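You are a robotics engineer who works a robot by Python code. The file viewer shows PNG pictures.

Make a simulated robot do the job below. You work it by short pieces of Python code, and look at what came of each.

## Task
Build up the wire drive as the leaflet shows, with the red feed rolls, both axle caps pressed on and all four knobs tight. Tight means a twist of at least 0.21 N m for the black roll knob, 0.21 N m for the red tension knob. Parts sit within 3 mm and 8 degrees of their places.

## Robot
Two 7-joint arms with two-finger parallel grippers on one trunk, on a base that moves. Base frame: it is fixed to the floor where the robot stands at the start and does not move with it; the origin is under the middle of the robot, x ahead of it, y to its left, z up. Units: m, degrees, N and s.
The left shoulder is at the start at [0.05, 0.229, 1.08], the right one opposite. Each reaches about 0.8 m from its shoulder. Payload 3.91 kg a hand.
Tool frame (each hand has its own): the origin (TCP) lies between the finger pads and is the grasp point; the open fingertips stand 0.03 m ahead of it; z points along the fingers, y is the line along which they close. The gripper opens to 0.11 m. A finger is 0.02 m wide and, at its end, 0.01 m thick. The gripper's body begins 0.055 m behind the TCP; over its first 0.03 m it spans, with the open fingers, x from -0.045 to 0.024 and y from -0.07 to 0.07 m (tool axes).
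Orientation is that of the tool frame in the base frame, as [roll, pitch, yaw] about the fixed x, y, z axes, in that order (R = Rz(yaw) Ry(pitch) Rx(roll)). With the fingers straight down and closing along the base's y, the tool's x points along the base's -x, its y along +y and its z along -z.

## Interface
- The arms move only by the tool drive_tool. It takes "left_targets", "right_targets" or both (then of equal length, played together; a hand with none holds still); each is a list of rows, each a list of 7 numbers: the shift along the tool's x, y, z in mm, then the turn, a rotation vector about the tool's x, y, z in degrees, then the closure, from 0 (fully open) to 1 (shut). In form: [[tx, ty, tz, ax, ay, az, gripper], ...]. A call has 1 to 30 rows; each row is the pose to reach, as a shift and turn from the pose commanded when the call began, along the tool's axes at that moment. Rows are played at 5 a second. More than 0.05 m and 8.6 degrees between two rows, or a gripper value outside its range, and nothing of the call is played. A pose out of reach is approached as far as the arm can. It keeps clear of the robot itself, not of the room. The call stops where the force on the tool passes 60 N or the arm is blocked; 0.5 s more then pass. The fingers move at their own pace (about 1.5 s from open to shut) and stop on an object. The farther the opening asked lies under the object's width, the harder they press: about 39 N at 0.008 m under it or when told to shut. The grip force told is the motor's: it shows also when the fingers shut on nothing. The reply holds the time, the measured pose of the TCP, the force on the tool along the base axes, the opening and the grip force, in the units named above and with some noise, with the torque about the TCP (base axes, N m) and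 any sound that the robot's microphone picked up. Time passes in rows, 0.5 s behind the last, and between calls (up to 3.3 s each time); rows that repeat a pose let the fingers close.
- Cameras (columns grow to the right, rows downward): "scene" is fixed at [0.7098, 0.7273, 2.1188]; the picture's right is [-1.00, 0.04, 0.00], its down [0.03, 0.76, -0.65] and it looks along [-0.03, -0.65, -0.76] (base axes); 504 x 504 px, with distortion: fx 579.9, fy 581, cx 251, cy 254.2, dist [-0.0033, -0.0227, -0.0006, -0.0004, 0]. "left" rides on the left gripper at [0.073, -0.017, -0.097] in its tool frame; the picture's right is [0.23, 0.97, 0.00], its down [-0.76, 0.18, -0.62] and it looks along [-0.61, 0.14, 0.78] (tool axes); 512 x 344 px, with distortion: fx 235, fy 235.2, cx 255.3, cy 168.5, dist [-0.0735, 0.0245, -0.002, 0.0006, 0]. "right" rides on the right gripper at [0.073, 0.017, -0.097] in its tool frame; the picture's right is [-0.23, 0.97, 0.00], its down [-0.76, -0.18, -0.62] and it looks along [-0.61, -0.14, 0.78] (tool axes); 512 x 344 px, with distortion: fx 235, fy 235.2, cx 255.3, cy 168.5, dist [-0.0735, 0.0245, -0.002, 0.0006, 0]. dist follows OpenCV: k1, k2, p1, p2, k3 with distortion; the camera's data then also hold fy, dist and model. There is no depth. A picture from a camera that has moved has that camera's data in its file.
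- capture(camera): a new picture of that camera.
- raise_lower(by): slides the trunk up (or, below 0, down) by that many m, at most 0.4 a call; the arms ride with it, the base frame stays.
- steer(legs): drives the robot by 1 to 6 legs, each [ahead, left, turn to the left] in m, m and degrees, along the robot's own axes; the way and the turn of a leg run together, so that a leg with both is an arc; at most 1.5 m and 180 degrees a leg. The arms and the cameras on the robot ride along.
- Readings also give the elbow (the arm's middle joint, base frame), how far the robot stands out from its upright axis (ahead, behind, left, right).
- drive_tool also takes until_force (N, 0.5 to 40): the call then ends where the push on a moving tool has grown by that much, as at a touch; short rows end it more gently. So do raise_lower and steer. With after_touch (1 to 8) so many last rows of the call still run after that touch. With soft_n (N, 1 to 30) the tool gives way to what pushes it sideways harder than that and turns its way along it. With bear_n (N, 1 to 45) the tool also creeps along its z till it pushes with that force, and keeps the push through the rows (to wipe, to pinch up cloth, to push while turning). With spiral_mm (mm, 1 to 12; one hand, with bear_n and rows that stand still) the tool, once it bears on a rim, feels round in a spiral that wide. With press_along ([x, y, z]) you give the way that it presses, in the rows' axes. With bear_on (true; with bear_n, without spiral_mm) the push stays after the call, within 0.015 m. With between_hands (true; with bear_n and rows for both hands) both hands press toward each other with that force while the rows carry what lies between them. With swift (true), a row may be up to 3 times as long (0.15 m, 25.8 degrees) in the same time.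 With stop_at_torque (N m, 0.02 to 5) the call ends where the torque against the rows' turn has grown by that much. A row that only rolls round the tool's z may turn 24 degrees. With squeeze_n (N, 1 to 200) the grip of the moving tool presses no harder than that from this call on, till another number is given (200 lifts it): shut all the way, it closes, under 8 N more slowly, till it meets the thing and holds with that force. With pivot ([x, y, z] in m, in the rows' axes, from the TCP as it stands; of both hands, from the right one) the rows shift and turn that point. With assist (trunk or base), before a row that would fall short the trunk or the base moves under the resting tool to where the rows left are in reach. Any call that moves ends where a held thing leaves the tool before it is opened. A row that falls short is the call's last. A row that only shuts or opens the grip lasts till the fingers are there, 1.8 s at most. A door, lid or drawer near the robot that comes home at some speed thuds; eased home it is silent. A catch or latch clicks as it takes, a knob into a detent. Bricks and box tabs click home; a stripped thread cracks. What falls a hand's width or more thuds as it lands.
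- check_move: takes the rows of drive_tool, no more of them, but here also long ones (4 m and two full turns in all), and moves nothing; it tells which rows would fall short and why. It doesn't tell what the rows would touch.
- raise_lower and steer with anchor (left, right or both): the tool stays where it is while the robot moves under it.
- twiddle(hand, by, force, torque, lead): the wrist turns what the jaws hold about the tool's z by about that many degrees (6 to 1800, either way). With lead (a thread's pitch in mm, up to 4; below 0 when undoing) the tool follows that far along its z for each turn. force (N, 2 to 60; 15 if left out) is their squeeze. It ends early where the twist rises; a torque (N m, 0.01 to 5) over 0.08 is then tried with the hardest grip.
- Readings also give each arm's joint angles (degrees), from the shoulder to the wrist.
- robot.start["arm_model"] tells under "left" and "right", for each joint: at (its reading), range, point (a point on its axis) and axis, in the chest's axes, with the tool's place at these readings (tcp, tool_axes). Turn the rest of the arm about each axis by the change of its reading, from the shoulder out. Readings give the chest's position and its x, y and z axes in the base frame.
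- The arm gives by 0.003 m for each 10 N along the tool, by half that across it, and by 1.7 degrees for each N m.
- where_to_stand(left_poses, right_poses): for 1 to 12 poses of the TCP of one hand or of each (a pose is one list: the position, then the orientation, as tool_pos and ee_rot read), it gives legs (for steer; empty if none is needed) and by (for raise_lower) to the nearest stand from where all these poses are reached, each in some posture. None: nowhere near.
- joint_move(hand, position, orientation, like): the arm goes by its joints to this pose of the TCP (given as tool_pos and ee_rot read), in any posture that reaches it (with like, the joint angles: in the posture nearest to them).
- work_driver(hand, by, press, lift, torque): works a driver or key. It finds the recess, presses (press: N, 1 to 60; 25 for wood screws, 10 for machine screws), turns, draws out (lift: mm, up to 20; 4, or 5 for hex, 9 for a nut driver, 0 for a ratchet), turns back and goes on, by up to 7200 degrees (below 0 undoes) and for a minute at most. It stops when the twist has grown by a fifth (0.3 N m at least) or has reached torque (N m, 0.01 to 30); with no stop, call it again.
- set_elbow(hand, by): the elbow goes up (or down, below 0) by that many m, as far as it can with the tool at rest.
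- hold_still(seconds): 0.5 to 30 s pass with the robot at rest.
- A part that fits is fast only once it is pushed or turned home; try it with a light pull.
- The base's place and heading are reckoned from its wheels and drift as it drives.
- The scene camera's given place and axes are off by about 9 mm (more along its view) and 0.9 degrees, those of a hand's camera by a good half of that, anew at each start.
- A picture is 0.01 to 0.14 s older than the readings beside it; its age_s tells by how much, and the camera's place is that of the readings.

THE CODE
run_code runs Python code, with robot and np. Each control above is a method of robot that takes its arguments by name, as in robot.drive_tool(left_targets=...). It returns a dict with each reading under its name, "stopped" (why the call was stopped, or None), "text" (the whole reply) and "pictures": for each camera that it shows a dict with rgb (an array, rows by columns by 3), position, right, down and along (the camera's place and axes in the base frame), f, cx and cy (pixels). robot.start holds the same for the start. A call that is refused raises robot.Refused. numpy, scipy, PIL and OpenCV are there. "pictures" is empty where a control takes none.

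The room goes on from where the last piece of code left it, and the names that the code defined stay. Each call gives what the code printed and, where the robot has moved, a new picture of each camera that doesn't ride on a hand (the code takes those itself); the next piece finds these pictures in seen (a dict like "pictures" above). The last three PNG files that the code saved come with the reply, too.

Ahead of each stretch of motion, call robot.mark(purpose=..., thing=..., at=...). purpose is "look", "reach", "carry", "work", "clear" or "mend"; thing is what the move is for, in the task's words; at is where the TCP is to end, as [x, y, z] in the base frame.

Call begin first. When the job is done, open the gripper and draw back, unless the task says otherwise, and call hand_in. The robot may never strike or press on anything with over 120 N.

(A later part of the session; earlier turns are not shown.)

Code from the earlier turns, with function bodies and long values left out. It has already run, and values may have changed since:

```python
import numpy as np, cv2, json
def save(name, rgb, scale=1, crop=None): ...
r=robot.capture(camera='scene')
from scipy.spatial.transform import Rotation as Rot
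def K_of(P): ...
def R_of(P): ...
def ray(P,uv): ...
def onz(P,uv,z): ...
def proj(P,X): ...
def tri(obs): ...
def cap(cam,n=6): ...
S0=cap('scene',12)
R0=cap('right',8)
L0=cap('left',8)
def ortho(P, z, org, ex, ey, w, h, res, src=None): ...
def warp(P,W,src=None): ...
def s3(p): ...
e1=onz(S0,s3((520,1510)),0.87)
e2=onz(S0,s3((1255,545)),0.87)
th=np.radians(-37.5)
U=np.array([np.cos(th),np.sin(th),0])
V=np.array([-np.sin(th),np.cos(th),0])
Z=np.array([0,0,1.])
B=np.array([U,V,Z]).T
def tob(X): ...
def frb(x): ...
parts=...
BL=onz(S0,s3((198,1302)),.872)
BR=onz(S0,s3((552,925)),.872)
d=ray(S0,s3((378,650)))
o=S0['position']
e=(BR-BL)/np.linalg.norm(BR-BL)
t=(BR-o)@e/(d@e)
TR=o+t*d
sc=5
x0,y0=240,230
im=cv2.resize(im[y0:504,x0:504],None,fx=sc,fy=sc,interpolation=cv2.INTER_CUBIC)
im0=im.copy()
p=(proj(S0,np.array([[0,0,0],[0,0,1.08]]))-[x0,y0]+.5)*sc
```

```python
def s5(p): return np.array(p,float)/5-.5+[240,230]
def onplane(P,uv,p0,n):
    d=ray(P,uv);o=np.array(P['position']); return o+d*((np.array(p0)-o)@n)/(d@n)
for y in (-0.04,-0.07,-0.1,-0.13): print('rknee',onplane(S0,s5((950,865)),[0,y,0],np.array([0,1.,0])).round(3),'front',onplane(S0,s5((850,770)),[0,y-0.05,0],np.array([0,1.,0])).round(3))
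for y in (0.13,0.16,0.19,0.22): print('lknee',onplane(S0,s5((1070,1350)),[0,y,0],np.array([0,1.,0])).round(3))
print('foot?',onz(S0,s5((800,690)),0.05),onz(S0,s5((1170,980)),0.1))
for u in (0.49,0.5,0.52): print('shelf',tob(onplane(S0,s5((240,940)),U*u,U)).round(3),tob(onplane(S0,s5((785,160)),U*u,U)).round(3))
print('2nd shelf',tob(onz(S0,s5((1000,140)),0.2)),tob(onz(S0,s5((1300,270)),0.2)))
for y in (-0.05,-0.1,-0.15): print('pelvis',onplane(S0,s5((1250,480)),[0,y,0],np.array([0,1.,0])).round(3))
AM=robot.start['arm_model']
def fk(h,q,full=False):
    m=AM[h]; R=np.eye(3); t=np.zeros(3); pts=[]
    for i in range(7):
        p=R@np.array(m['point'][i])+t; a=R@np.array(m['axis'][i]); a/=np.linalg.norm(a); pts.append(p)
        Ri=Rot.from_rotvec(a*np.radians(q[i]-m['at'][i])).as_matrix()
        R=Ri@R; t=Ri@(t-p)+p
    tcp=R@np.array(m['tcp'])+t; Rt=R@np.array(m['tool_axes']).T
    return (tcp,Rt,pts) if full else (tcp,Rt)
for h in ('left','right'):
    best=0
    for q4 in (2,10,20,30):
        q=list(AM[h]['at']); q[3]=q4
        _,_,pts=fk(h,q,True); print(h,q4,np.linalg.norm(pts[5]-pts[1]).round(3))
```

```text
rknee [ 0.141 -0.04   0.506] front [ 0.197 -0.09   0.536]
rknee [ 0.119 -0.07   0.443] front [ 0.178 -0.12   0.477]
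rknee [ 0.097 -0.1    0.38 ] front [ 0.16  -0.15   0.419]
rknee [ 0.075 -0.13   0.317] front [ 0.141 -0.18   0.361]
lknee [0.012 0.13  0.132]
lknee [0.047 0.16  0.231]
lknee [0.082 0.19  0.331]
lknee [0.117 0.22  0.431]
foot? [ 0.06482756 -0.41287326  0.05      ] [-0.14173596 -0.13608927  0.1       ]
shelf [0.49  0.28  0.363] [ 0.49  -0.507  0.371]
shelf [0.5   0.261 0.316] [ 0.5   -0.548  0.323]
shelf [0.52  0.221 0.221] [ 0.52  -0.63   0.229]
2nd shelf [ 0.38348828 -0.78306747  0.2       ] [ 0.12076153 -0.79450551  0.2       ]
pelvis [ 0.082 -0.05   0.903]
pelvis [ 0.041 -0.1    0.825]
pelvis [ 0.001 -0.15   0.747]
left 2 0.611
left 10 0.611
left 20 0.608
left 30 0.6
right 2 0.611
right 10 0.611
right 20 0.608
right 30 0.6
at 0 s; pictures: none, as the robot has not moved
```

```python
from scipy.optimize import least_squares
def Rdown(yaw=0,tilt=0,frame=None):
    # bench frame. yaw=0: tool x toward -u (camera on the robot side), tool y along +v. tilt>0: fingers lean toward tool -x (forward)
    R0_=np.array([[-1,0,0],[0,1,0],[0,0,-1.]]).T
    return Rot.from_euler('z',yaw,degrees=True).as_matrix()@Rot.from_euler('y',-tilt,degrees=True).as_matrix()@R0_
def ik(h,p,R,q0=None,w=0.002):
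    rg=np.array(AM[h]['range']); q0=np.clip(np.array(AM[h]['at'] if q0 is None else q0,float),rg[:,0]+1e-3,rg[:,1]-1e-3)
    mid=rg.mean(1); half=(rg[:,1]-rg[:,0])/2
    def f(q):
        t,Rt=fk(h,q)
        return np.r_[(t-p)*10,Rot.from_matrix(Rt@R.T).as_rotvec()*2,w*((q-mid)/half)**3*5]
    s=least_squares(f,q0,bounds=(rg[:,0],rg[:,1]))
    t,Rt,pts=fk(h,s.x,True)
    return s.x,np.linalg.norm(t-p),np.degrees(np.linalg.norm(Rot.from_matrix(Rt@R.T).as_rotvec())),pts
tests=[('left','gearA',(0.627,0.49,0.9),0,0),('left','bkB',(0.516,0.606,0.9),0,0),('left','armB',(0.812,0.346,0.9),0,0),('left','sprA',(0.911,0.296,0.9),0,25),
('left','studR',(0.65,-0.31,1.0),0,0),('left','studR',(0.65,-0.31,1.0),-90,0),('left','shaftR',(0.58,-0.25,1.05),-90,0),('left','shaftL',(0.58,-0.16,1.05),-45,0),('left','prollB',(0.524,0.013,1.0),0,0),('left','leaf',(0.77,0.6,1.08),0,40),
('right','gearB',(0.715,-0.603,0.9),0,0),('right','gearB',(0.715,-0.603,0.9),90,0),('right','shaftR',(0.58,-0.25,1.05),90,0),('right','shaftR',(0.58,-0.25,1.05),0,0)]
for st in [(0.25,-0.11,1.18),(0.27,-0.09,1.18)]:
    print(st)
    for h,n,p,yaw,tilt in tests:
        q,e,ea,pts=ik(h,np.array(p)-np.array(st),Rdown(yaw,tilt))
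        print(' ',h,n,yaw,tilt,np.round(q),round(e,4),round(ea,1),'wrist dist',np.linalg.norm(pts[5]-pts[1]).round(3),'elbow',(pts[3]+st).round(2))
```

```text
(0.25, -0.11, 1.18)
  left gearA 0 0 [ 48.  85. -60.  77.  89. -77.  -9.] 0.0 0.0 wrist dist 0.503 elbow [0.34 0.43 1.16]
  left bkB 0 0 [ 37.  96. -65.  63. 108. -68. -35.] 0.0 0.0 wrist dist 0.54 elbow [0.3  0.43 1.2 ]
  left armB 0 0 [ 76.  49. -82.  51.  85. -82.   2.] 0.0 0.0 wrist dist 0.567 elbow [0.51 0.34 1.13]
  left sprA 0 25 [ 67.  41. -62.  50.  66. -63.   6.] 0.0 0.0 wrist dist 0.57 elbow [0.53 0.31 1.09]
  left studR 0 0 [ 94. -23. -93.  58.  95. -88.  80.] 0.0 0.0 wrist dist 0.554 elbow [ 0.58 -0.02  1.2 ]
  left studR -90 0 [ 94. -23. -93.  58.  95. -88. -10.] 0.0 0.0 wrist dist 0.554 elbow [ 0.58 -0.02  1.2 ]
  left shaftR -90 0 [106.  -9. -94.  88. 106. -85.   6.] 0.0 0.0 wrist dist 0.467 elbow [0.59 0.05 1.26]
  left shaftL -45 0 [108.   7. -96. 106. 107. -82.  52.] 0.0 0.0 wrist dist 0.4 elbow [0.6  0.14 1.27]
  left prollB 0 0 [ 103.   42. -100.  140.   95.  -81.   97.] 0.0 0.0 wrist dist 0.248 elbow [0.54 0.31 1.23]
  left leaf 0 40 [ 78.  68. -46.  34.  85. -72. -40.] 0.0 0.0 wrist dist 0.595 elbow [0.43 0.4  1.17]
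  right gearB 0 0 [  80.   70.  -93.   78.  -91.   77. -172.] 0.0001 0.0 wrist dist 0.5 elbow [ 0.42 -0.62  1.16]
  right gearB 90 0 [ 104.   67. -147.  104. -150.   40. -172.] 0.0782 42.3 wrist dist 0.407 elbow [ 0.43 -0.62  1.2 ]
  right shaftR 90 0 [  76.   37.  -61.  131.  -87.  115. -172.] 0.0179 6.4 wrist dist 0.289 elbow [ 0.55 -0.51  1.13]
  right shaftR 0 0 [ 111.   45. -100.  129.  -75.   85.  -98.] 0.0 0.0 wrist dist 0.3 elbow [ 0.52 -0.54  1.26]
(0.27, -0.09, 1.18)
  left gearA 0 0 [ 26.  89. -42.  86.  91. -74.  -4.] 0.0 0.0 wrist dist 0.475 elbow [0.34 0.45 1.17]
  left bkB 0 0 [ 44. 102. -75.  73. 108. -64. -32.] 0.0 0.0 wrist dist 0.514 elbow [0.29 0.45 1.21]
  left armB 0 0 [ 76.  53. -84.  63.  85. -82.  10.] 0.0 0.0 wrist dist 0.541 elbow [0.52 0.38 1.13]
  left sprA 0 25 [ 66.  45. -66.  61.  66. -63.  15.] 0.0 0.0 wrist dist 0.545 elbow [0.53 0.35 1.09]
  left studR 0 0 [ 92. -23. -90.  61.  92. -88.  84.] 0.0069 1.9 wrist dist 0.546 elbow [ 0.6  -0.    1.19]
  left studR -90 0 [ 92. -23. -90.  61.  92. -88.  -6.] 0.0069 1.9 wrist dist 0.546 elbow [ 0.6  -0.    1.19]
  left shaftR -90 0 [106. -13. -93.  87. 106. -85.   9.] 0.0 0.0 wrist dist 0.472 elbow [0.61 0.05 1.26]
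  left shaftL -45 0 [108.   3. -95. 106. 107. -82.  55.] 0.0 0.0 wrist dist 0.401 elbow [0.62 0.14 1.28]
  left prollB 0 0 [ 105.   36. -101.  141.   96.  -80.  104.] 0.0 0.0 wrist dist 0.24 elbow [0.58 0.3  1.24]
  left leaf 0 40 [ 65.  76. -42.  51.  90. -70. -31.] 0.0 0.0 wrist dist 0.568 elbow [0.4  0.44 1.16]
  right gearB 0 0 [  85.   74. -100.   81.  -90.   75. -172.] 0.0025 1.4 wrist dist 0.49 elbow [ 0.42 -0.61  1.17]
  right gearB 90 0 [ 101.   75. -147.   98. -164.   23. -172.] 0.0875 42.6 wrist dist 0.431 elbow [ 0.41 -0.62  1.18]
  right shaftR 90 0 [  75.   41.  -59.  136.  -84.  115. -172.] 0.0167 5.7 wrist dist 0.266 elbow [ 0.56 -0.51  1.12]
  right shaftR 0 0 [111.  50. -99. 134. -75.  86. -98.] 0.0 0.0 wrist dist 0.276 elbow [ 0.52 -0.54  1.26]
at 0 s; pictures: none, as the robot has not moved
```

```python
tests2=[t for t in tests if not (t[0]=='right')]+[('right','gearB',(0.715,-0.603,0.9),-90,0),('right','gearB',(0.715,-0.603,0.9),-30,0),('right','shaftR',(0.58,-0.25,1.05),-90,0),('right','shaftR',(0.58,-0.25,1.05),0,0),('right','shaftL',(0.58,-0.16,1.0),0,0),('right','prollB',(0.524,0.013,0.9),0,0)]
for st,hd in [((0.22,-0.13,1.18),-10)]:
    Rh=Rot.from_euler('z',hd,degrees=True).as_matrix()
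    for h,n,p,yaw,tilt in tests2:
        q,e,ea,pts=ik(h,Rh.T@(np.array(p)-np.array(st)),Rh.T@Rdown(yaw,tilt))
        print(' ',h,n,yaw,tilt,np.round(q),round(e,4),round(ea,1),'wrist dist',np.linalg.norm(pts[5]-pts[1]).round(3),'elbow',(Rh@pts[3]+st).round(2))
tgt=frb([0.22,-0.13,0]); turn=-47.5
half=np.radians(turn/2); al=Rot.from_euler('z',-half).as_matrix()@tgt/(np.sin(half)/half); print(tgt,al)
# hands at the end of the drive
Rh=Rot.from_euler('z',-10,degrees=True).as_matrix()
for p in ([0.5172,0.2235,1.158],[0.3324,-0.117,1.245]): print(Rh@np.array(p)+[0.22,-0.13,0])
```

```text
left gearA 0 0 [ 32.  96. -57.  70. 104. -68. -16.] 0.0 0.0 wrist dist 0.521 elbow [0.36 0.39 1.2 ]
  left bkB 0 0 [ 57. 101. -93.  52. 118. -67. -45.] 0.0 0.0 wrist dist 0.566 elbow [0.33 0.4  1.2 ]
  left armB 0 0 [ 73.  60. -78.  48.  86. -82.  -2.] 0.0 0.0 wrist dist 0.573 elbow [0.52 0.31 1.13]
  left sprA 0 25 [ 62.  53. -57.  49.  70. -62.   2.] 0.0 0.0 wrist dist 0.572 elbow [0.53 0.29 1.1 ]
  left studR 0 0 [ 95.  -5. -95.  70.  97. -86.  85.] 0.0 0.0 wrist dist 0.523 elbow [ 0.6  -0.01  1.21]
  left studR -90 0 [ 95.  -5. -95.  70.  97. -86.  -5.] 0.0 0.0 wrist dist 0.523 elbow [ 0.6  -0.01  1.21]
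  left shaftR -90 0 [106.   6. -96.  96. 106. -84.   8.] 0.0 0.0 wrist dist 0.436 elbow [0.61 0.05 1.27]
  left shaftL -45 0 [108.  23. -98. 113. 106. -83.  53.] 0.0 0.0 wrist dist 0.371 elbow [0.6  0.14 1.27]
  left prollB 0 0 [100.  60. -98. 144.  94. -87.  93.] 0.0 0.0 wrist dist 0.228 elbow [0.52 0.31 1.21]
  left leaf 0 40 [ 92.  68. -27.   8.  58. -74. -57.] 0.0029 0.7 wrist dist 0.611 elbow [0.48 0.35 1.2 ]
  right gearB -90 0 [ 82.  45. -93.  60. -90.  79. -85.] 0.0 0.0 wrist dist 0.549 elbow [ 0.42 -0.61  1.15]
  right gearB -30 0 [  82.   45.  -93.   60.  -90.   79. -145.] 0.0 0.0 wrist dist 0.548 elbow [ 0.42 -0.61  1.15]
  right shaftR -90 0 [ 111.   26. -102.  112.  -73.   81.  -17.] 0.0 0.0 wrist dist 0.374 elbow [ 0.47 -0.53  1.28]
  right shaftR 0 0 [ 110.   26. -101.  112.  -74.   82. -107.] 0.0 0.0 wrist dist 0.374 elbow [ 0.47 -0.53  1.28]
  right shaftL 0 0 [ 103.   10. -101.  104.  -79.   78.  -98.] 0.0 0.0 wrist dist 0.406 elbow [ 0.52 -0.45  1.25]
  right prollB 0 0 [ 80. -21. -99.  82. -99.  84. -86.] 0.0 0.0 wrist dist 0.487 elbow [ 0.53 -0.29  1.13]
[ 0.09539875 -0.23706345  0.        ] [ 0.18813773 -0.18378338  0.        ]
[7.68152938e-01 2.93695309e-04 1.15800000e+00]
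[ 0.52703326 -0.30294316  1.245     ]
at 0 s; pictures: none, as the robot has not moved
```

```python
LOG=[]
def brief(r,h=None):
    hs=[h] if h else ['left','right']
    print('t',r['clock'],'stopped:',r['stopped'])
    for h in hs:
        print(' ',h,'pos(b)',np.round(tob(r[h+'_tool_pos']),4),'F',r[h+'_wrist_force'],'T',r[h+'_torque'],'w',r[h+'_grip_width'],'ff',r[h+'_finger_force'],'q',r[h+'_joint angles'])
# nominal camera mounts from the start
MOUNT={}
for h,P in (('left',L0),('right',R0)):
    Rt=np.array(AM[h]['tool_axes']).T; u_,s_,vt_=np.linalg.svd(Rt); Rt=u_@vt_
    pt=np.array(AM[h]['tcp'])+np.array(robot.start['chest position'])
    MOUNT[h]=(Rt.T@(P['position']-pt),Rt.T@R_of(P)); print(h,MOUNT[h][0].round(4),MOUNT[h][1].T.round(4))
robot.mark(purpose='reach',thing='wire drive parts on the bench',at=[float(x) for x in frb([0.768,0.0,1.158])])
r=robot.raise_lower(by=0.1); print(r['text'])
r=robot.steer(legs=[[0.188,-0.184,-47.5]]); print(r['text'])
L1=cap('left'); R1=cap('right')
save('a.png',L1['rgb'],2); save('b.png',R1['rgb'],2)
```

```text
left [ 0.0734 -0.0173 -0.0969] [[ 2.272e-01  9.739e-01  2.000e-04]
 [-7.611e-01  1.777e-01 -6.238e-01]
 [-6.075e-01  1.416e-01  7.816e-01]]
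right [ 0.0736  0.0177 -0.0978] [[-2.288e-01  9.735e-01  2.000e-04]
 [-7.619e-01 -1.789e-01 -6.225e-01]
 [-6.060e-01 -1.426e-01  7.826e-01]]
clock: 1.8
left_tool_pos: [0.517, 0.2244, 1.1577]
left_ee_rot: [-179.9, 0.1, -180.0]
left_wrist_force: [-0.1, -0.3, 0.2]
left_torque: [0.02, -0.02, -0.02]
left_grip_width: 0.1099
left_finger_force: 0.1
left_joint angles: [97.7, 36.4, -70.2, 78.6, 91.5, -115.1, 43.7]
left_elbow: [0.3083, 0.3987, 1.2182]
right_tool_pos: [0.3327, -0.1178, 1.2443]
right_ee_rot: [179.9, 0.1, 179.9]
right_wrist_force: [0.3, 0.0, 0.0]
right_torque: [0.02, 0.0, -0.01]
right_grip_width: 0.1098
right_finger_force: 0.1
right_joint angles: [114.2, 32.8, -68.0, 106.5, -57.5, 115.1, -94.6]
right_elbow: [0.295, -0.3803, 1.2959]
trunk travel left (down, up): [-0.4, 0.103]
robot x, y, heading: [0.0009, 0.001, 0.2]
stands out: [0.566, 0.295, 0.469, 0.448]
chest position: [0.0002, 0.0004, 1.1781]
chest axes: [[1.0, 0.0, -0.0003], [0.0, 1.0, 0.0], [0.0003, 0.0, 1.0]]
clock: 4.6
left_tool_pos: [0.6157, -0.4717, 1.158]
left_ee_rot: [-180.0, 0.0, 132.3]
left_wrist_force: [0.6, -0.1, 0.4]
left_torque: [0.0, -0.02, 0.0]
left_grip_width: 0.1099
left_finger_force: 0.0
left_joint angles: [97.8, 36.3, -70.1, 78.6, 91.6, -115.2, 43.7]
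left_elbow: [0.5991, -0.1997, 1.2205]
right_tool_pos: [0.2368, -0.564, 1.2456]
right_ee_rot: [179.8, 0.0, 132.2]
right_wrist_force: [0.5, 0.0, 0.8]
right_torque: [0.02, 0.04, -0.03]
right_grip_width: 0.1098
right_finger_force: 0.0
right_joint angles: [114.3, 32.7, -68.0, 106.3, -57.4, 115.3, -94.7]
right_elbow: [0.016, -0.7139, 1.2968]
trunk travel left (down, up): [-0.399, 0.104]
robot x, y, heading: [0.1014, -0.2394, -47.7]
stands out: [0.566, 0.295, 0.468, 0.448]
chest position: [0.1002, -0.2389, 1.1782]
chest axes: [[0.6727, -0.7399, -0.0001], [0.7399, 0.6727, 0.0003], [-0.0002, -0.0003, 1.0]]
at 5 s; pictures: scene, a.png, b.png
```

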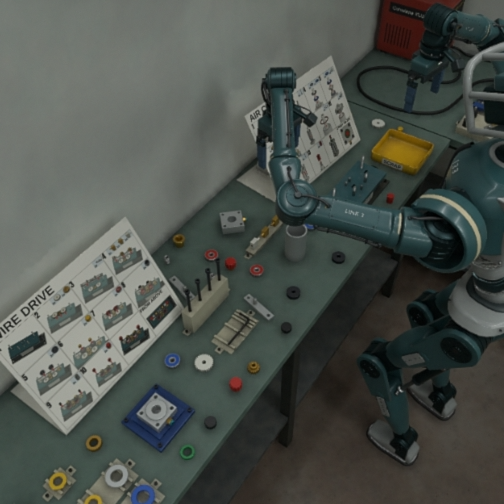

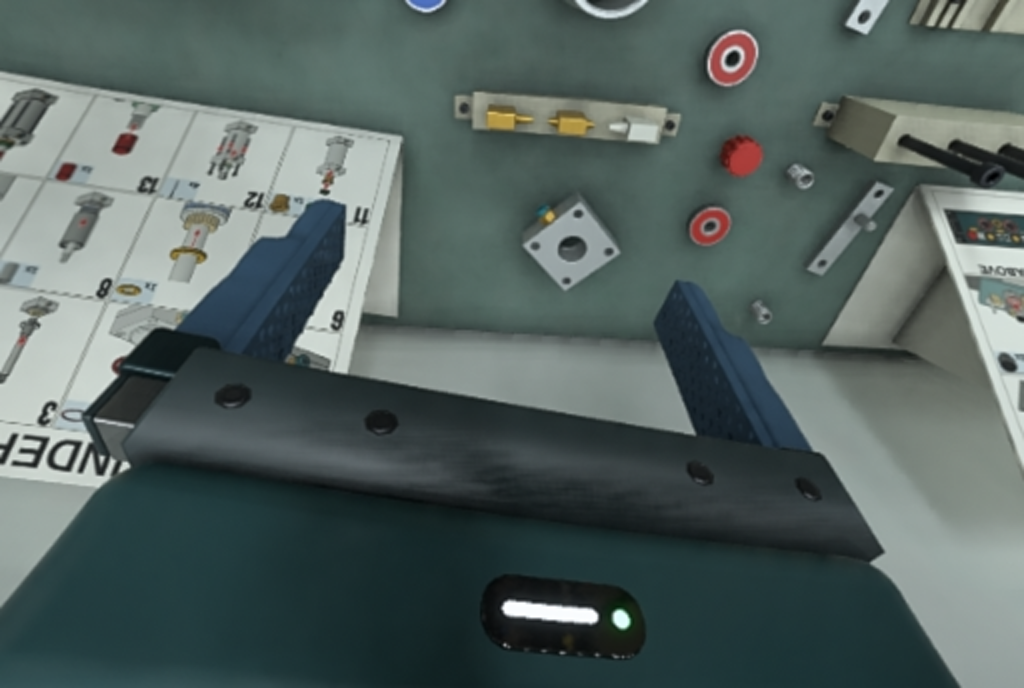

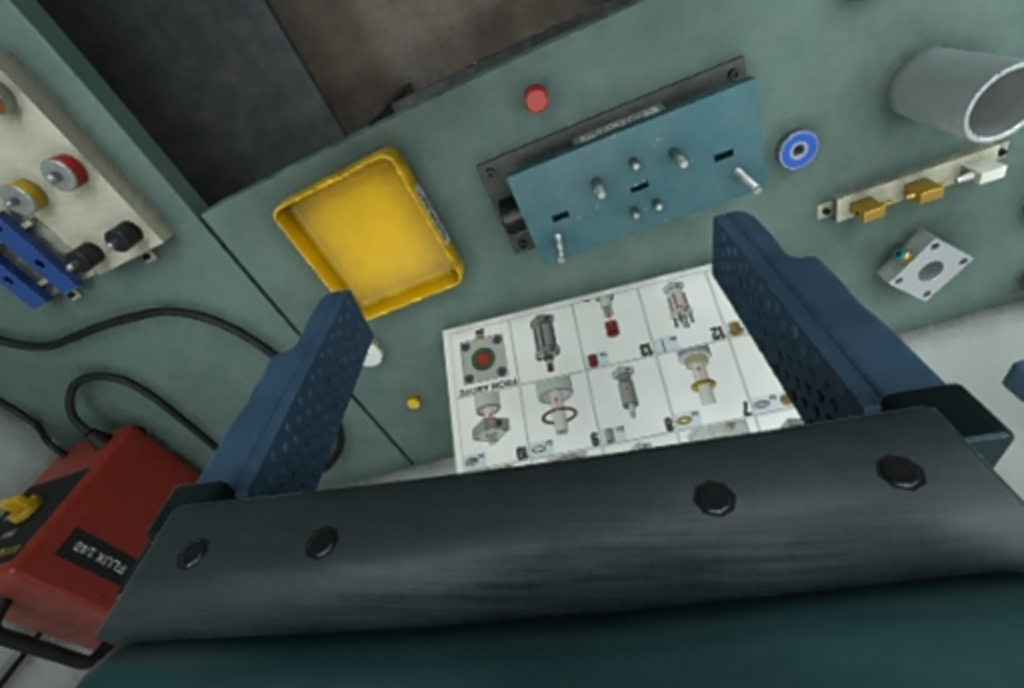

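```python
from scipy.spatial.transform import Slerp
from scipy.interpolate import PchipInterpolator
# symmetric nominal mounts
Mx=np.diag([1,-1,1.])
pl,Rl=MOUNT['left']
Rl=np.array([[0.2272,0.97385,0],[-0.7611,0.1776,-0.6238],[-0.6075,0.1417,0.7816]]).T; u_,s_,vt_=np.linalg.svd(Rl); Rl=u_@vt_
MOUNT={'left':(np.array([0.0734,-0.0173,-0.0969]),Rl),'right':(np.array([0.0734,0.0173,-0.0969]),Mx@Rl@np.diag([-1,1,1.]))}
def tool_from_cam(h,P):
    pm,Rm=MOUNT[h]; Rt=R_of(P)@Rm.T; pt=np.array(P['position'])-Rt@pm
    return B.T@pt, B.T@Rt      # bench frame
def now(h):
    return tool_from_cam(h,robot.capture(camera=h)['pictures'][h])
def ypr(R):
    # yaw, tilt, roll relative to Rdown
    M=R@Rdown().T
    a=Rot.from_matrix(M).as_euler('ZYX',degrees=True); return np.round([a[0],-a[1],a[2]],2)
for h,Ps in (('left',(L0,L1)),('right',(R0,R1))):
    for P in Ps:
        p,R=tool_from_cam(h,P); print(h,frb(p).round(4),p.round(4),ypr(R))
GR={'left':0.0,'right':0.0}
def gw(width): return float(np.clip(1-width/0.11,0,1))
def path(p0,R0_,g0,wps,vmax=0.045,amax=7.8,n=None,ease=True,round_r=0.03):
    """wps: list of (p,R,g). Rounded-corner polyline, eased timing. returns list of (p,R,g)"""
    ps=[np.array(p0,float)];Rs=[R0_];gs=[g0]
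    for p,R,g in wps:
        ps.append(ps[-1] if p is None else np.array(p,float)); Rs.append(Rs[-1] if R is None else R); gs.append(gs[-1] if g is None else g)
    seg=[max(np.linalg.norm(ps[i+1]-ps[i])/vmax,np.degrees(Rot.from_matrix(Rs[i].T@Rs[i+1]).magnitude())/amax,1e-4) for i in range(len(ps)-1)]
    s=np.r_[0,np.cumsum(seg)]; L=s[-1]
    sl=Slerp(s,Rot.from_matrix(np.array(Rs)))
    ps=np.array(ps)
    def pos(t):
        for i in range(1,len(ps)-1):
            l0=np.linalg.norm(ps[i]-ps[i-1]);l1=np.linalg.norm(ps[i+1]-ps[i])
            if l0<1e-6 or l1<1e-6: continue
            rr=min(round_r,0.45*l0,0.45*l1); a=s[i]-rr/l0*seg[i-1]; b=s[i]+rr/l1*seg[i]
            if a<t<b:
                A=ps[i]+(ps[i-1]-ps[i])*rr/l0; C=ps[i]+(ps[i+1]-ps[i])*rr/l1; w=(t-a)/(b-a)
                return (1-w)**2*A+2*w*(1-w)*ps[i]+w*w*C
        return np.array([np.interp(t,s,ps[:,k]) for k in range(3)])
    N=n or int(np.ceil(L+(1.6 if ease else 0)))
    N=max(N,1)
    while True:
        if ease and N>=3:
            wts=np.ones(N); wts[0]=0.5; wts[-1]=0.35
            if N>=5: wts[-2]=0.75; wts[1]=0.9
        else: wts=np.ones(N)
        ts=np.cumsum(wts)/wts.sum()*L
        out=[(pos(min(t,L)),sl(min(t,L)).as_matrix(),float(np.interp(t,s,gs))) for t in ts]
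        pp=[ps[0]]+[o[0] for o in out]; RR=[R0_]+[o[1] for o in out]
        ok=all(np.linalg.norm(pp[i+1]-pp[i])<0.0495 and np.degrees(Rot.from_matrix(RR[i].T@RR[i+1]).magnitude())<8.5 for i in range(N))
        if ok: return out
        N+=1
def rows_of(p0,R0_,tr):
    return [[*[round(float(x),3) for x in R0_.T@(p-p0)*1000],*[round(float(x),3) for x in Rot.from_matrix(R0_.T@R).as_rotvec(degrees=True)],round(g,4)] for p,R,g in tr]
def plan(h,wps,**k):
    p0,R0_=now(h); tr=path(p0,R0_,GR[h],wps,**k); return rows_of(p0,R0_,tr)
def drive(rowsd,show=True,**kw):
    args={h+'_targets':r for h,r in rowsd.items()}
    r=robot.drive_tool(**args,**kw)
    for h,rw in rowsd.items(): GR[h]=rw[-1][6]
    LOG.append(r)
    if show:
        print('t',r['clock'],'rows',len(list(rowsd.values())[0]),'stopped:',r['stopped'])
        known=('clock','left_','right_','trunk','robot x','stands','chest')
        for l in r['text'].split('\n'):
            if not l.startswith(known): print('  >',l)
        for h in rowsd:
            p,R=now(h); print('  ',h,p.round(4),ypr(R),'F',np.round(tob(r[h+'_wrist_force']),1),'T',np.round(tob(r[h+'_torque']),2),'w',r[h+'_grip_width'],'ff',r[h+'_finger_force'],'q',np.round(r[h+'_joint angles']))
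    return r
def go(h,wps,pk={},**kw): return drive({h:plan(h,wps,**pk)},**kw)
def go2(wl,wr,pk={},**kw):
    n=max(len(plan('left',wl,**pk)),len(plan('right',wr,**pk)))
    while True:
        a=plan('left',wl,n=n,**pk); b=plan('right',wr,n=n,**pk)
        if len(a)==len(b): break
        n=max(len(a),len(b))
    return drive({'left':a,'right':b},**kw)
def chk(h,wps,**pk):
    rw=plan(h,wps,**pk); t=robot.check_move(**{h+'_targets':rw})['text']; print(len(rw),t); return t
def mark(purpose,thing,p): robot.mark(purpose=purpose,thing=thing,at=[round(float(x),4) for x in frb(p)])
def s2(p): return (np.array(p,float)+.5)/2-.5
print('capB',tob(onz(R1,s2((414,403)),0.88)),'gearB',tob(onz(R1,s2((368,355)),0.875)))
for s,l in [((770,809),(732,58)),((634,763),(709,226)),((695,657),(571,248)),((691,785),(741,156))]:
    X,e=tri([(S0,s3(s)),(L1,s2(l))]); print(tob(X),e)
for a,l in [((931,270),(571,248)),((827,210),(463,107)),((798,149),(426,-5))]:
    X,e=tri([(R1,s2(a)),(L1,s2(l))]); print(tob(X),e)
print('leaflet BR', tob(onz(L1,s2((921,185)),0.87)))
```

```text
left [0.5172 0.2235 1.0584] [0.2743 0.4922 1.0584] [ 3.75e+01  0.00e+00 -1.00e-02]
left [ 0.6161 -0.4708  1.1583] [0.7754 0.0015 1.1583] [-10.27  -0.     0.06]
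right [ 0.332  -0.117   1.1456] [0.3346 0.1093 1.1456] [37.37 -0.08  0.12]
right [ 0.2362 -0.564   1.247 ] [ 0.5307 -0.3037  1.247 ] [-1.024e+01 -1.000e-02  1.900e-01]
capB [ 0.85580826 -0.59374781  0.88      ] gearB [ 0.75678599 -0.60627303  0.875     ]
[0.72216763 0.16242746 0.846482  ] [array([-7. , -2.8]), array([ -1.1, -15.7])]
[0.85921828 0.18688622 0.85064422] [array([-5.3, -4.1]), array([  0.3, -10.8])]
[0.87721398 0.05888336 0.87701425] [array([-4.4, -3.8]), array([ -0.1, -10.1])]
[0.79139478 0.1880751  0.86258727] [array([-5.9, -3.5]), array([ -0.1, -12.6])]
[0.88101647 0.05630276 0.90728918] [array([ 0., -0.]), array([-0.,  0.])]
[ 0.7853958  -0.03481697  0.86766128] [array([-0.,  0.]), array([ 0., -0.])]
[ 0.71205342 -0.05892658  0.85679292] [array([-0.9,  1.7]), array([ 1.5, -2.3])]
leaflet BR [0.82220404 0.35922561 0.87      ]
at 5 s; pictures: none, as the robot has not moved
```

```python
def toolcam(h,P):
    pm,Rm=MOUNT[h]; Q=dict(P); Q['position']=pm; Q['right'],Q['down'],Q['along']=Rm.T; return Q
def draw(P,polys,crop,sc,gamma=0.7,col=(255,255,0),im=None,closed=False,dots=False):
    x0,y0,x1,y1=crop
    if im is None:
        im=np.clip((P['rgbf'][y0:y1,x0:x1]/255)**gamma*255,0,255).astype(np.uint8)
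        im=cv2.resize(im,None,fx=sc,fy=sc,interpolation=cv2.INTER_CUBIC)
    for pl in polys:
        p=((proj(P,np.atleast_2d(pl))-[x0,y0]+.5)*sc-.5)
        if dots or len(p)==1:
            for q in p: cv2.circle(im,(int(q[0]*16),int(q[1]*16)),24,col,-1,cv2.LINE_AA,4)
        else: cv2.polylines(im,[(p*16).astype(np.int32)],closed,col,1,cv2.LINE_AA,4)
    return im
def fingerpolys(w):
    out=[]
    for s in (-1,1):
        y=s*w/2; y2=s*(w/2+0.01)
        out+= [np.array([[0.01,y,-0.03],[0.01,y,0.03],[-0.01,y,0.03],[-0.01,y,-0.03]]),np.array([[0.01,y,0.03],[0.01,y2,0.03],[0.01,y2,0.0]])]
    return out
a=draw(toolcam('left',L1),fingerpolys(0.11),(70,80,220,200),5); b=draw(toolcam('left',L1),fingerpolys(0.11),(300,120,450,240),5)
c=draw(toolcam('right',R1),fingerpolys(0.11),(70,130,220,250),5); d=draw(toolcam('right',R1),fingerpolys(0.11),(330,90,480,210),5)
save('a.png',np.vstack([np.hstack([a,b]),np.hstack([c,d])]))
S1=cap('scene',8)
pol=[]
for h in ('left','right'):
    p,R=now(h); pol+=[frb(q@R.T+p) for q in fingerpolys(0.11)]
a=draw(S1,pol,(235,110,315,190),8); b=draw(S1,pol,(385,50,465,130),8)
pol=[]
for h,P in (('left',L0),('right',R0)):
    p,R=tool_from_cam(h,P); pol+=[frb(q@R.T+p) for q in fingerpolys(0.11)]
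c=draw(S0,pol,(320,390,400,470),8); d=draw(S0,pol,(385,215,465,295),8)
save('b.png',np.vstack([np.hstack([a,b]),np.hstack([c,d])]))
```

```text
at 5 s; pictures: a.png, b.png
```

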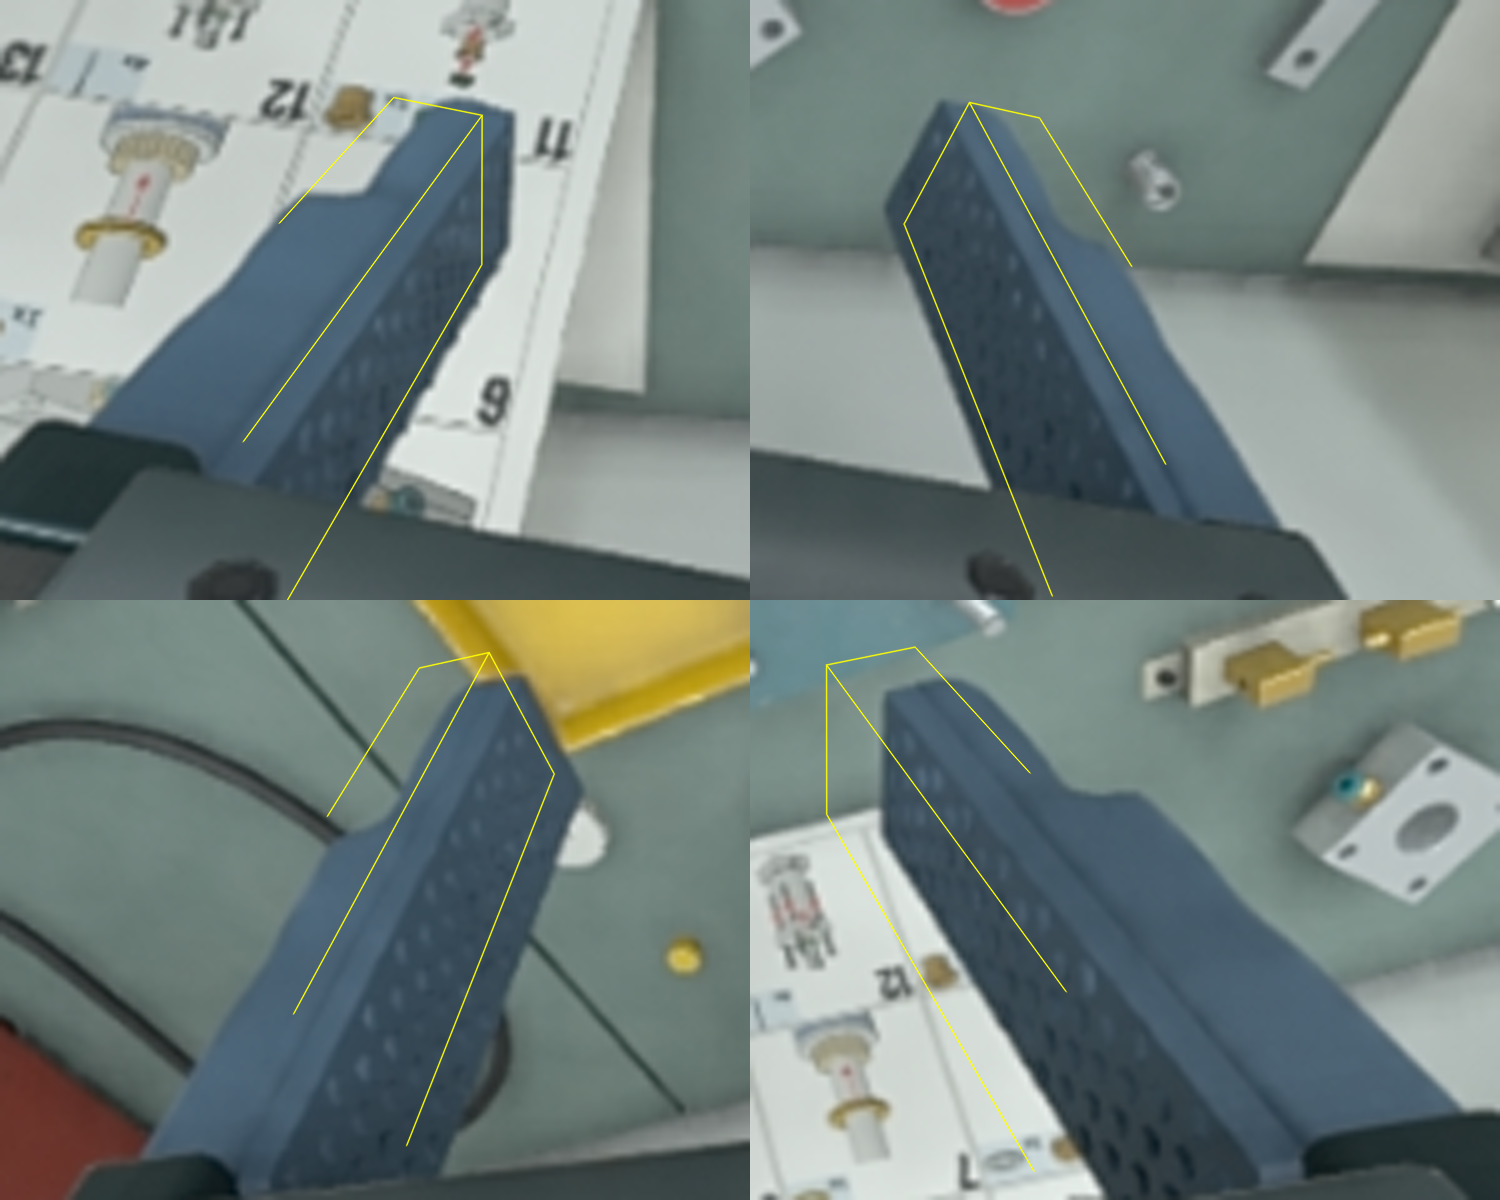

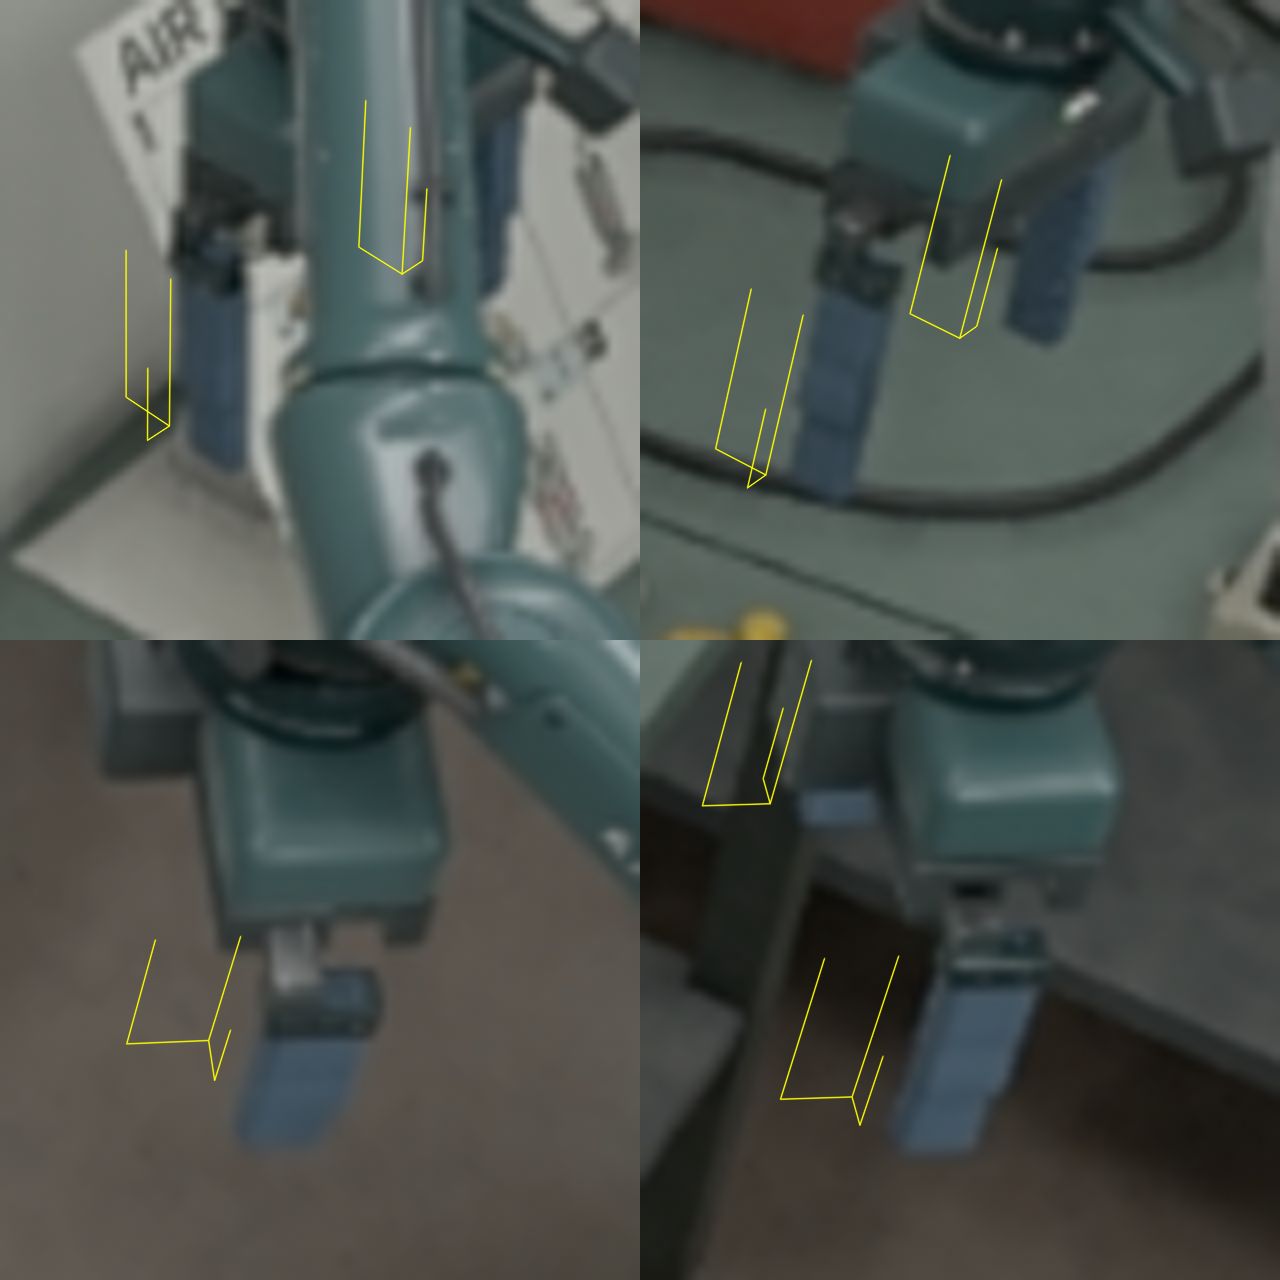

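```python
VIEWS={}
def addview(name,h,P,stand=1):
    v={'h':h,'P':P,'stand':stand}
    if h!='scene': v['p'],v['R']=tool_from_cam(h,P)
    VIEWS[name]=v; return v
addview('S0','scene',S0); addview('S1','scene',S1); addview('L0','left',L0,0); addview('R0','right',R0,0); addview('L1','left',L1); addview('R1','right',R1)
OBS={}   # point -> {view: uv}
def ob(pt,**kw):
    OBS.setdefault(pt,{}).update({k:np.array(v,float) for k,v in kw.items()})
ob('prollB',S0=s3((1015,769)),R0=s2((320,289)))
ob('prollA',S0=s3((880,875)),R0=s2((475,370)))
ob('bkA',S0=s3((859,982)),R0=s2((583,375)),L0=s2((2,165)))
ob('blueA',S0=s3((932,672)),R0=s2((241,359)),R1=s2((798,150)))
ob('redA',S0=s3((770,809)),R0=s2((434,434)),L1=s2((732,58)))
ob('redB',S0=s3((634,763)),L1=s2((709,226)))
ob('pinion',S0=s3((761,1095)),R0=s2((683,412)),L0=s2((184,301)))
ob('cyl',S0=s3((695,657)),L1=s2((571,248)),R1=s2((931,270)))
ob('rackR',S0=s3((845,658)),L1=s2((463,107)),R1=s2((827,210)))
ob('rackL',S0=s3((744,766)),L1=s2((671,125)),R1=s2((1003,152)),R0=s2((397,449)))
ob('armBfar',S0=s3((522,839)),L1=s2((821,264)))
ob('armAnear',S0=s3((805,945)),R0=s2((552,404)))
ob('armAfar',S0=s3((745,893)),R0=s2((516,437)),L1=s2((864,16)))
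ob('plateFL',S0=s3((1041,682)),R0=s2((196,273)),R1=s2((734,73)))
ob('redcyl',S0=s3((1171,588)),R1=s2((536,99)))
ob('slotL',S0=s3((1021,602)),R0=s2((127,331)),R1=s2((724,155)))
ob('airBL',S0=s3((850,618)),R0=s2((221,411)),L1=s2((403,136)))
ob('airBR',S0=s3((1082,420)),R1=s2((443,330)))
ob('leafBR',S0=s3((552,925)),L1=s2((920,185)))
ob('leafBL',S0=s3((198,1303))); ob('leafTR',S0=s3((376,650)))
def c5(p,o): return (np.array(p,float)+.5)/5-.5+o
FING={'left':[((1,-1),c5((513,113),(70,80))),((-1,-1),c5((509,245),(70,80))),((1,1),c5((192,100),(300,120))),((-1,1),c5((135,208),(300,120)))],
      'right':[((1,-1),c5((524,75),(70,130))),((-1,-1),c5((583,192),(70,130))),((1,1),c5((136,92),(330,90))),((-1,1),c5((133,235),(330,90)))]}
def c8(p,o): return (np.array(p,float)+.5)/8-.5+o
# fingertips seen by the scene camera: (view of the hand, tool point, pixel)
SF=[('L0',(0,0.0625,0.03),c8((280,507),(320,390))),('R0',(0,0.0625,0.03),c8((299,513),(385,215))),('R0',(0,-0.055,0.03),c8((197,185),(385,215))),
    ('R1',(0.009,0.0625,0.03),c8((195,507),(385,50))),('R1',(0.009,-0.055,0.03),c8((410,349),(385,50))),('L1',(0.009,0.0625,0.03),c8((228,473),(235,110)))]
def fastproj(intr,Xc):
    f,fy,cx,cy,(k1,k2,p1,p2,k3)=intr
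    x=Xc[...,0]/Xc[...,2];y=Xc[...,1]/Xc[...,2];r2=x*x+y*y;rad=1+k1*r2+k2*r2*r2
    return np.stack([f*(x*rad+2*p1*x*y+p2*(r2+2*x*x))+cx,fy*(y*rad+p1*(r2+2*y*y)+2*p2*x*y)+cy],-1)
def intr(P): return (P['f'],P['fy'],P['cx'],P['cy'],P['dist'])
def rv(x): return cv2.Rodrigues(np.array(x,float))[0]
CAL={'scene':np.zeros(6),'left':np.zeros(6),'right':np.zeros(6),'odo':np.zeros(3),'fw':np.array([0.0092])}
def mountc(h,C=None):
    C=C or CAL; pm,Rm=MOUNT[h]; return pm+C[h][:3],Rm@rv(C[h][3:])
def toolpose(v,C=None):
    C=C or CAL; p,R=v['p'],v['R']
    if v['stand']==0:
        Rz=rv([0,0,C['odo'][2]]); p=Rz@p+np.r_[C['odo'][:2],0]; R=Rz@R
    return p,R
def campose(v,C=None):
    C=C or CAL
    if v['h']=='scene': return B.T@v['P']['position']+C['scene'][:3],B.T@R_of(v['P'])@rv(C['scene'][3:])
    p,R=toolpose(v,C); pm,Rm=mountc(v['h'],C); return p+R@pm,R@Rm
def cam(name):
    v=VIEWS[name] if isinstance(name,str) else name
    p,R=campose(v); Q=dict(v['P']); Q['position']=p; Q['right'],Q['down'],Q['along']=R.T; return Q
PTS={}
def ba0():
    names=list(OBS)
    X0=[]
    for n in names:
        o=[(cam(k),uv) for k,uv in OBS[n].items()]
        X0.append(tri(o)[0] if len(o)>1 else onz(o[0][0],o[0][1],0.87 if n!='leafTR' else 1.13))
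    def un(x): return {'scene':x[:6],'left':x[6:12],'right':x[12:18],'odo':x[18:21],'fw':x[21:22]},x[22:].reshape(-1,3)
    def f(x):
        C,X=un(x); res=[]; cp={k:campose(v,C) for k,v in VIEWS.items()}
        for n,Xi in zip(names,X):
            for k,uv in OBS[n].items():
                p,R=cp[k]; res.append((fastproj(intr(VIEWS[k]['P']),(Xi-p)@R)-uv)/0.6)
        for h in FING:
            p,R=mountc(h,C)
            for (sx,sy),uv in FING[h]: res.append((fastproj(intr(L0),(np.array([sx*C['fw'][0],sy*0.055,0.03])-p)@R)-uv)/0.7)
        p,R=cp['S0']
        for k,tp,uv in SF:
            pt,Rt=toolpose(VIEWS[k],C); res.append((fastproj(intr(S0),(pt+Rt@np.array(tp)-p)@R)-uv)/0.8)
        D=dict(zip(names,X))
        res.append([(D['leafBL'][2]-D['leafBR'][2])/0.001,(D['leafBR']-D['leafBL'])@(D['leafTR']-D['leafBR'])/0.0005,(D['airBL'][2]-D['leafBR'][2])/0.001,(D['airBR'][2]-D['leafBR'][2])/0.001,(D['redA'][2]-D['redB'][2])/0.001,(D['redA'][2]-D['blueA'][2])/0.001,(D['armAfar'][2]-D['armBfar'][2])/0.001,(D['armAfar'][2]-D['armAnear'][2])/0.001])
        res+=[C['scene']/([.009]*3+[.016]*3),C['left']/([.005]*3+[.009]*3),C['right']/([.005]*3+[.009]*3),C['odo']/[.01,.01,.02],(C['fw']-0.0095)/0.001]
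        return np.concatenate(res)
    x0=np.r_[CAL['scene'],CAL['left'],CAL['right'],CAL['odo'],CAL['fw'],np.ravel(X0)]
    s=least_squares(f,x0,loss='soft_l1',x_scale=0.01); C,X=un(s.x); CAL.update(C); PTS.update(dict(zip(names,X)))
    print('rms',np.sqrt(np.mean(s.fun**2)),'max',np.abs(s.fun).max())
    for k in ('scene','left','right'): print(k,(C[k][:3]*1000).round(1),np.degrees(C[k][3:]).round(2))
    print('odo',C['odo'],C['fw'])
    for n in names: print(n,PTS[n].round(4),{k:(proj(cam(k),PTS[n])-uv).round(1).tolist() for k,uv in OBS[n].items()})
ba0()
print(np.linalg.norm(PTS['leafBL']-PTS['leafBR']),np.linalg.norm(PTS['leafTR']-PTS['leafBR']))
```

```text
rms 0.6179241555579803 max 3.8525574330777586
scene [23.2 -7.  -7. ] [ 0.23 -0.56  0.76]
left [ 2.6 -0.1 -9.9] [ 0.52 -0.09 -0.79]
right [ 0.9 -3.5  4.7] [ 0.1  -0.63 -0.48]
odo [ 0.00308485  0.00276818 -0.01064542] [0.00940122]
prollB [ 0.5686 -0.0014  0.8599] {'S0': [-0.0, -0.0], 'R0': [0.0, -0.0]}
prollA [0.6081 0.1739 0.8566] {'S0': [0.0, 0.1], 'R0': [-0.1, 0.1]}
bkA [0.5622 0.2837 0.8596] {'S0': [-0.6, 0.2], 'R0': [0.3, -0.4], 'L0': [-0.2, 0.0]}
blueA [ 0.7012 -0.0698  0.8558] {'S0': [-0.1, -0.2], 'R0': [0.2, -0.2], 'R1': [-0.1, 0.0]}
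redA [0.7342 0.1665 0.8556] {'S0': [-0.1, 0.2], 'R0': [-0.1, 0.7], 'L1': [-0.1, -0.2]}
redB [0.8732 0.1917 0.8555] {'S0': [0.2, 0.0], 'L1': [0.1, 0.2]}
pinion [0.5672 0.4202 0.8612] {'S0': [0.1, -0.1], 'R0': [-0.1, 0.2], 'L0': [0.2, -0.0]}
cyl [0.8948 0.0615 0.8763] {'S0': [0.3, 0.1], 'L1': [0.2, 0.2], 'R1': [-0.1, 0.0]}
rackR [ 0.7853 -0.0403  0.8509] {'S0': [-0.2, 0.1], 'L1': [-0.2, -0.1], 'R1': [0.1, 0.0]}
rackL [0.7877 0.1329 0.8511] {'S0': [-0.2, -0.2], 'L1': [-0.4, -0.1], 'R1': [-0.0, -0.3], 'R0': [0.4, 0.3]}
armBfar [0.9053 0.321  0.8531] {'S0': [-0.0, -0.3], 'L1': [0.1, -0.0]}
armAnear [0.6227 0.2751 0.854 ] {'S0': [-0.3, 0.4], 'R0': [-0.4, -0.4]}
armAfar [0.6996 0.2576 0.8534] {'S0': [-0.4, 0.1], 'R0': [-2.3, 0.2], 'L1': [0.2, -0.2]}
plateFL [ 0.6053 -0.1204  0.8536] {'S0': [0.0, -0.1], 'R0': [0.1, 0.1], 'R1': [-0.1, -0.0]}
redcyl [ 0.553  -0.2978  0.8681] {'S0': [0.1, 0.1], 'R1': [0.0, 0.1]}
slotL [ 0.6542 -0.1558  0.9075] {'S0': [-0.1, 0.0], 'R0': [-0.0, 0.1], 'R1': [-0.0, -0.1]}
airBL [ 0.8116 -0.0914  0.8503] {'S0': [0.0, 0.3], 'R0': [0.1, -0.2], 'L1': [-0.1, 0.1]}
airBR [ 0.7677 -0.5134  0.8499] {'S0': [0.0, -0.3], 'R1': [0.1, -0.2]}
leafBR [0.8208 0.3795 0.85  ] {'S0': [0.4, 0.1], 'L1': [0.1, 0.3]}
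leafBL [0.8221 0.8046 0.85  ] {'S0': [0.0, -0.0]}
leafTR [0.9705 0.379  1.112 ] {'S0': [0.0, -0.0]}
0.425164009432 0.3017202342406908
at 5 s; pictures: none, as the robot has not moved
```

```python
print('edge',onz(cam('S0'),s3((520,1510)),0.85),onz(cam('S0'),s3((1255,545)),0.85))
mark('reach','wire drive parts on the bench',[0.83,-0.01,1.158])
r=robot.steer(legs=[[0.056,0.0,0.0]]); brief(r); print(r['robot x, y, heading'],tob(r['chest position']))
L2=cap('left'); R2=cap('right'); S2=cap('scene')
addview('L2','left',L2,2); addview('R2','right',R2,2); addview('S2','scene',S2)
save('a.png',L2['rgb'],2); save('b.png',R2['rgb'],2)
# look pose for the leaflet
nL=np.array([-np.sin(np.radians(60)),0,0.5]); upL=np.array([0.5,0,np.sin(np.radians(60))])
LB=np.array([0.8215,0.592,0.85])
def lookpose(s,dv,d,tilt,yaw=0):
    R=Rdown(yaw,tilt); c=LB+upL*s+np.array([0,dv,0])+nL*d
    return c-R@mountc('left')[0],R
for s_,dv,d,t,y in [(0.2,-0.02,0.22,40,0),(0.2,-0.03,0.22,40,8),(0.07,-0.04,0.22,40,5)]:
    p,R=lookpose(s_,dv,d,t,y); print(p.round(3)); chk('left',[(p,R,None)])
```

```text
edge [0.52243812 0.78181358 0.85      ] [ 0.51480744 -0.42640528  0.85      ]
t 7.8 stopped: stopped in leg 1: the robot was blocked (the scanner: something stands in the base's way); the commanded pose is now the measured one
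  left pos(b) [ 0.8092 -0.0064  1.1595] F [-0.2, 0.1, 0.5] T [-0.01, -0.04, -0.01] w 0.1099 ff 0.1 q [97.7, 36.3, -70.1, 78.6, 91.6, -115.2, 43.7]
  right pos(b) [ 0.5673 -0.3095  1.2452] F [0.0, -0.6, -0.5] T [-0.01, 0.0, -0.02] w 0.1098 ff 0.1 q [114.3, 32.7, -68.0, 106.3, -57.4, 115.3, -94.7]
[0.124, -0.2666, -47.9] [ 0.26032481 -0.13540536  1.1793    ]
[0.858 0.589 1.1  ]
15 left hand would fall short: row 14, 15 (row 14: the arm is stretched; short by 0.027 m and 2.0 degrees; no clear posture reaches the last pose from here; it does with the base 0.071 m ahead and 0.071 to the left; it does with the tool turned by [0.0, -27.0, 14.0] degrees about the base axes; with assist the robot looks for a place from which the rows are in reach)
[0.854 0.597 1.1  ]
16 left hand would fall short: row 15, 16 (row 15: the arm is stretched; short by 0.018 m and 1.0 degrees; no clear posture reaches the last pose from here; it does with the base 0.071 m ahead and 0.071 to the left; it does with the tool turned by [4.0, -26.0, 14.0] degrees about the base axes; with assist the robot looks for a place from which the rows are in reach)
[0.791 0.58  0.988]
16 every row is in reach
at 8 s; pictures: scene, a.png, b.png
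```

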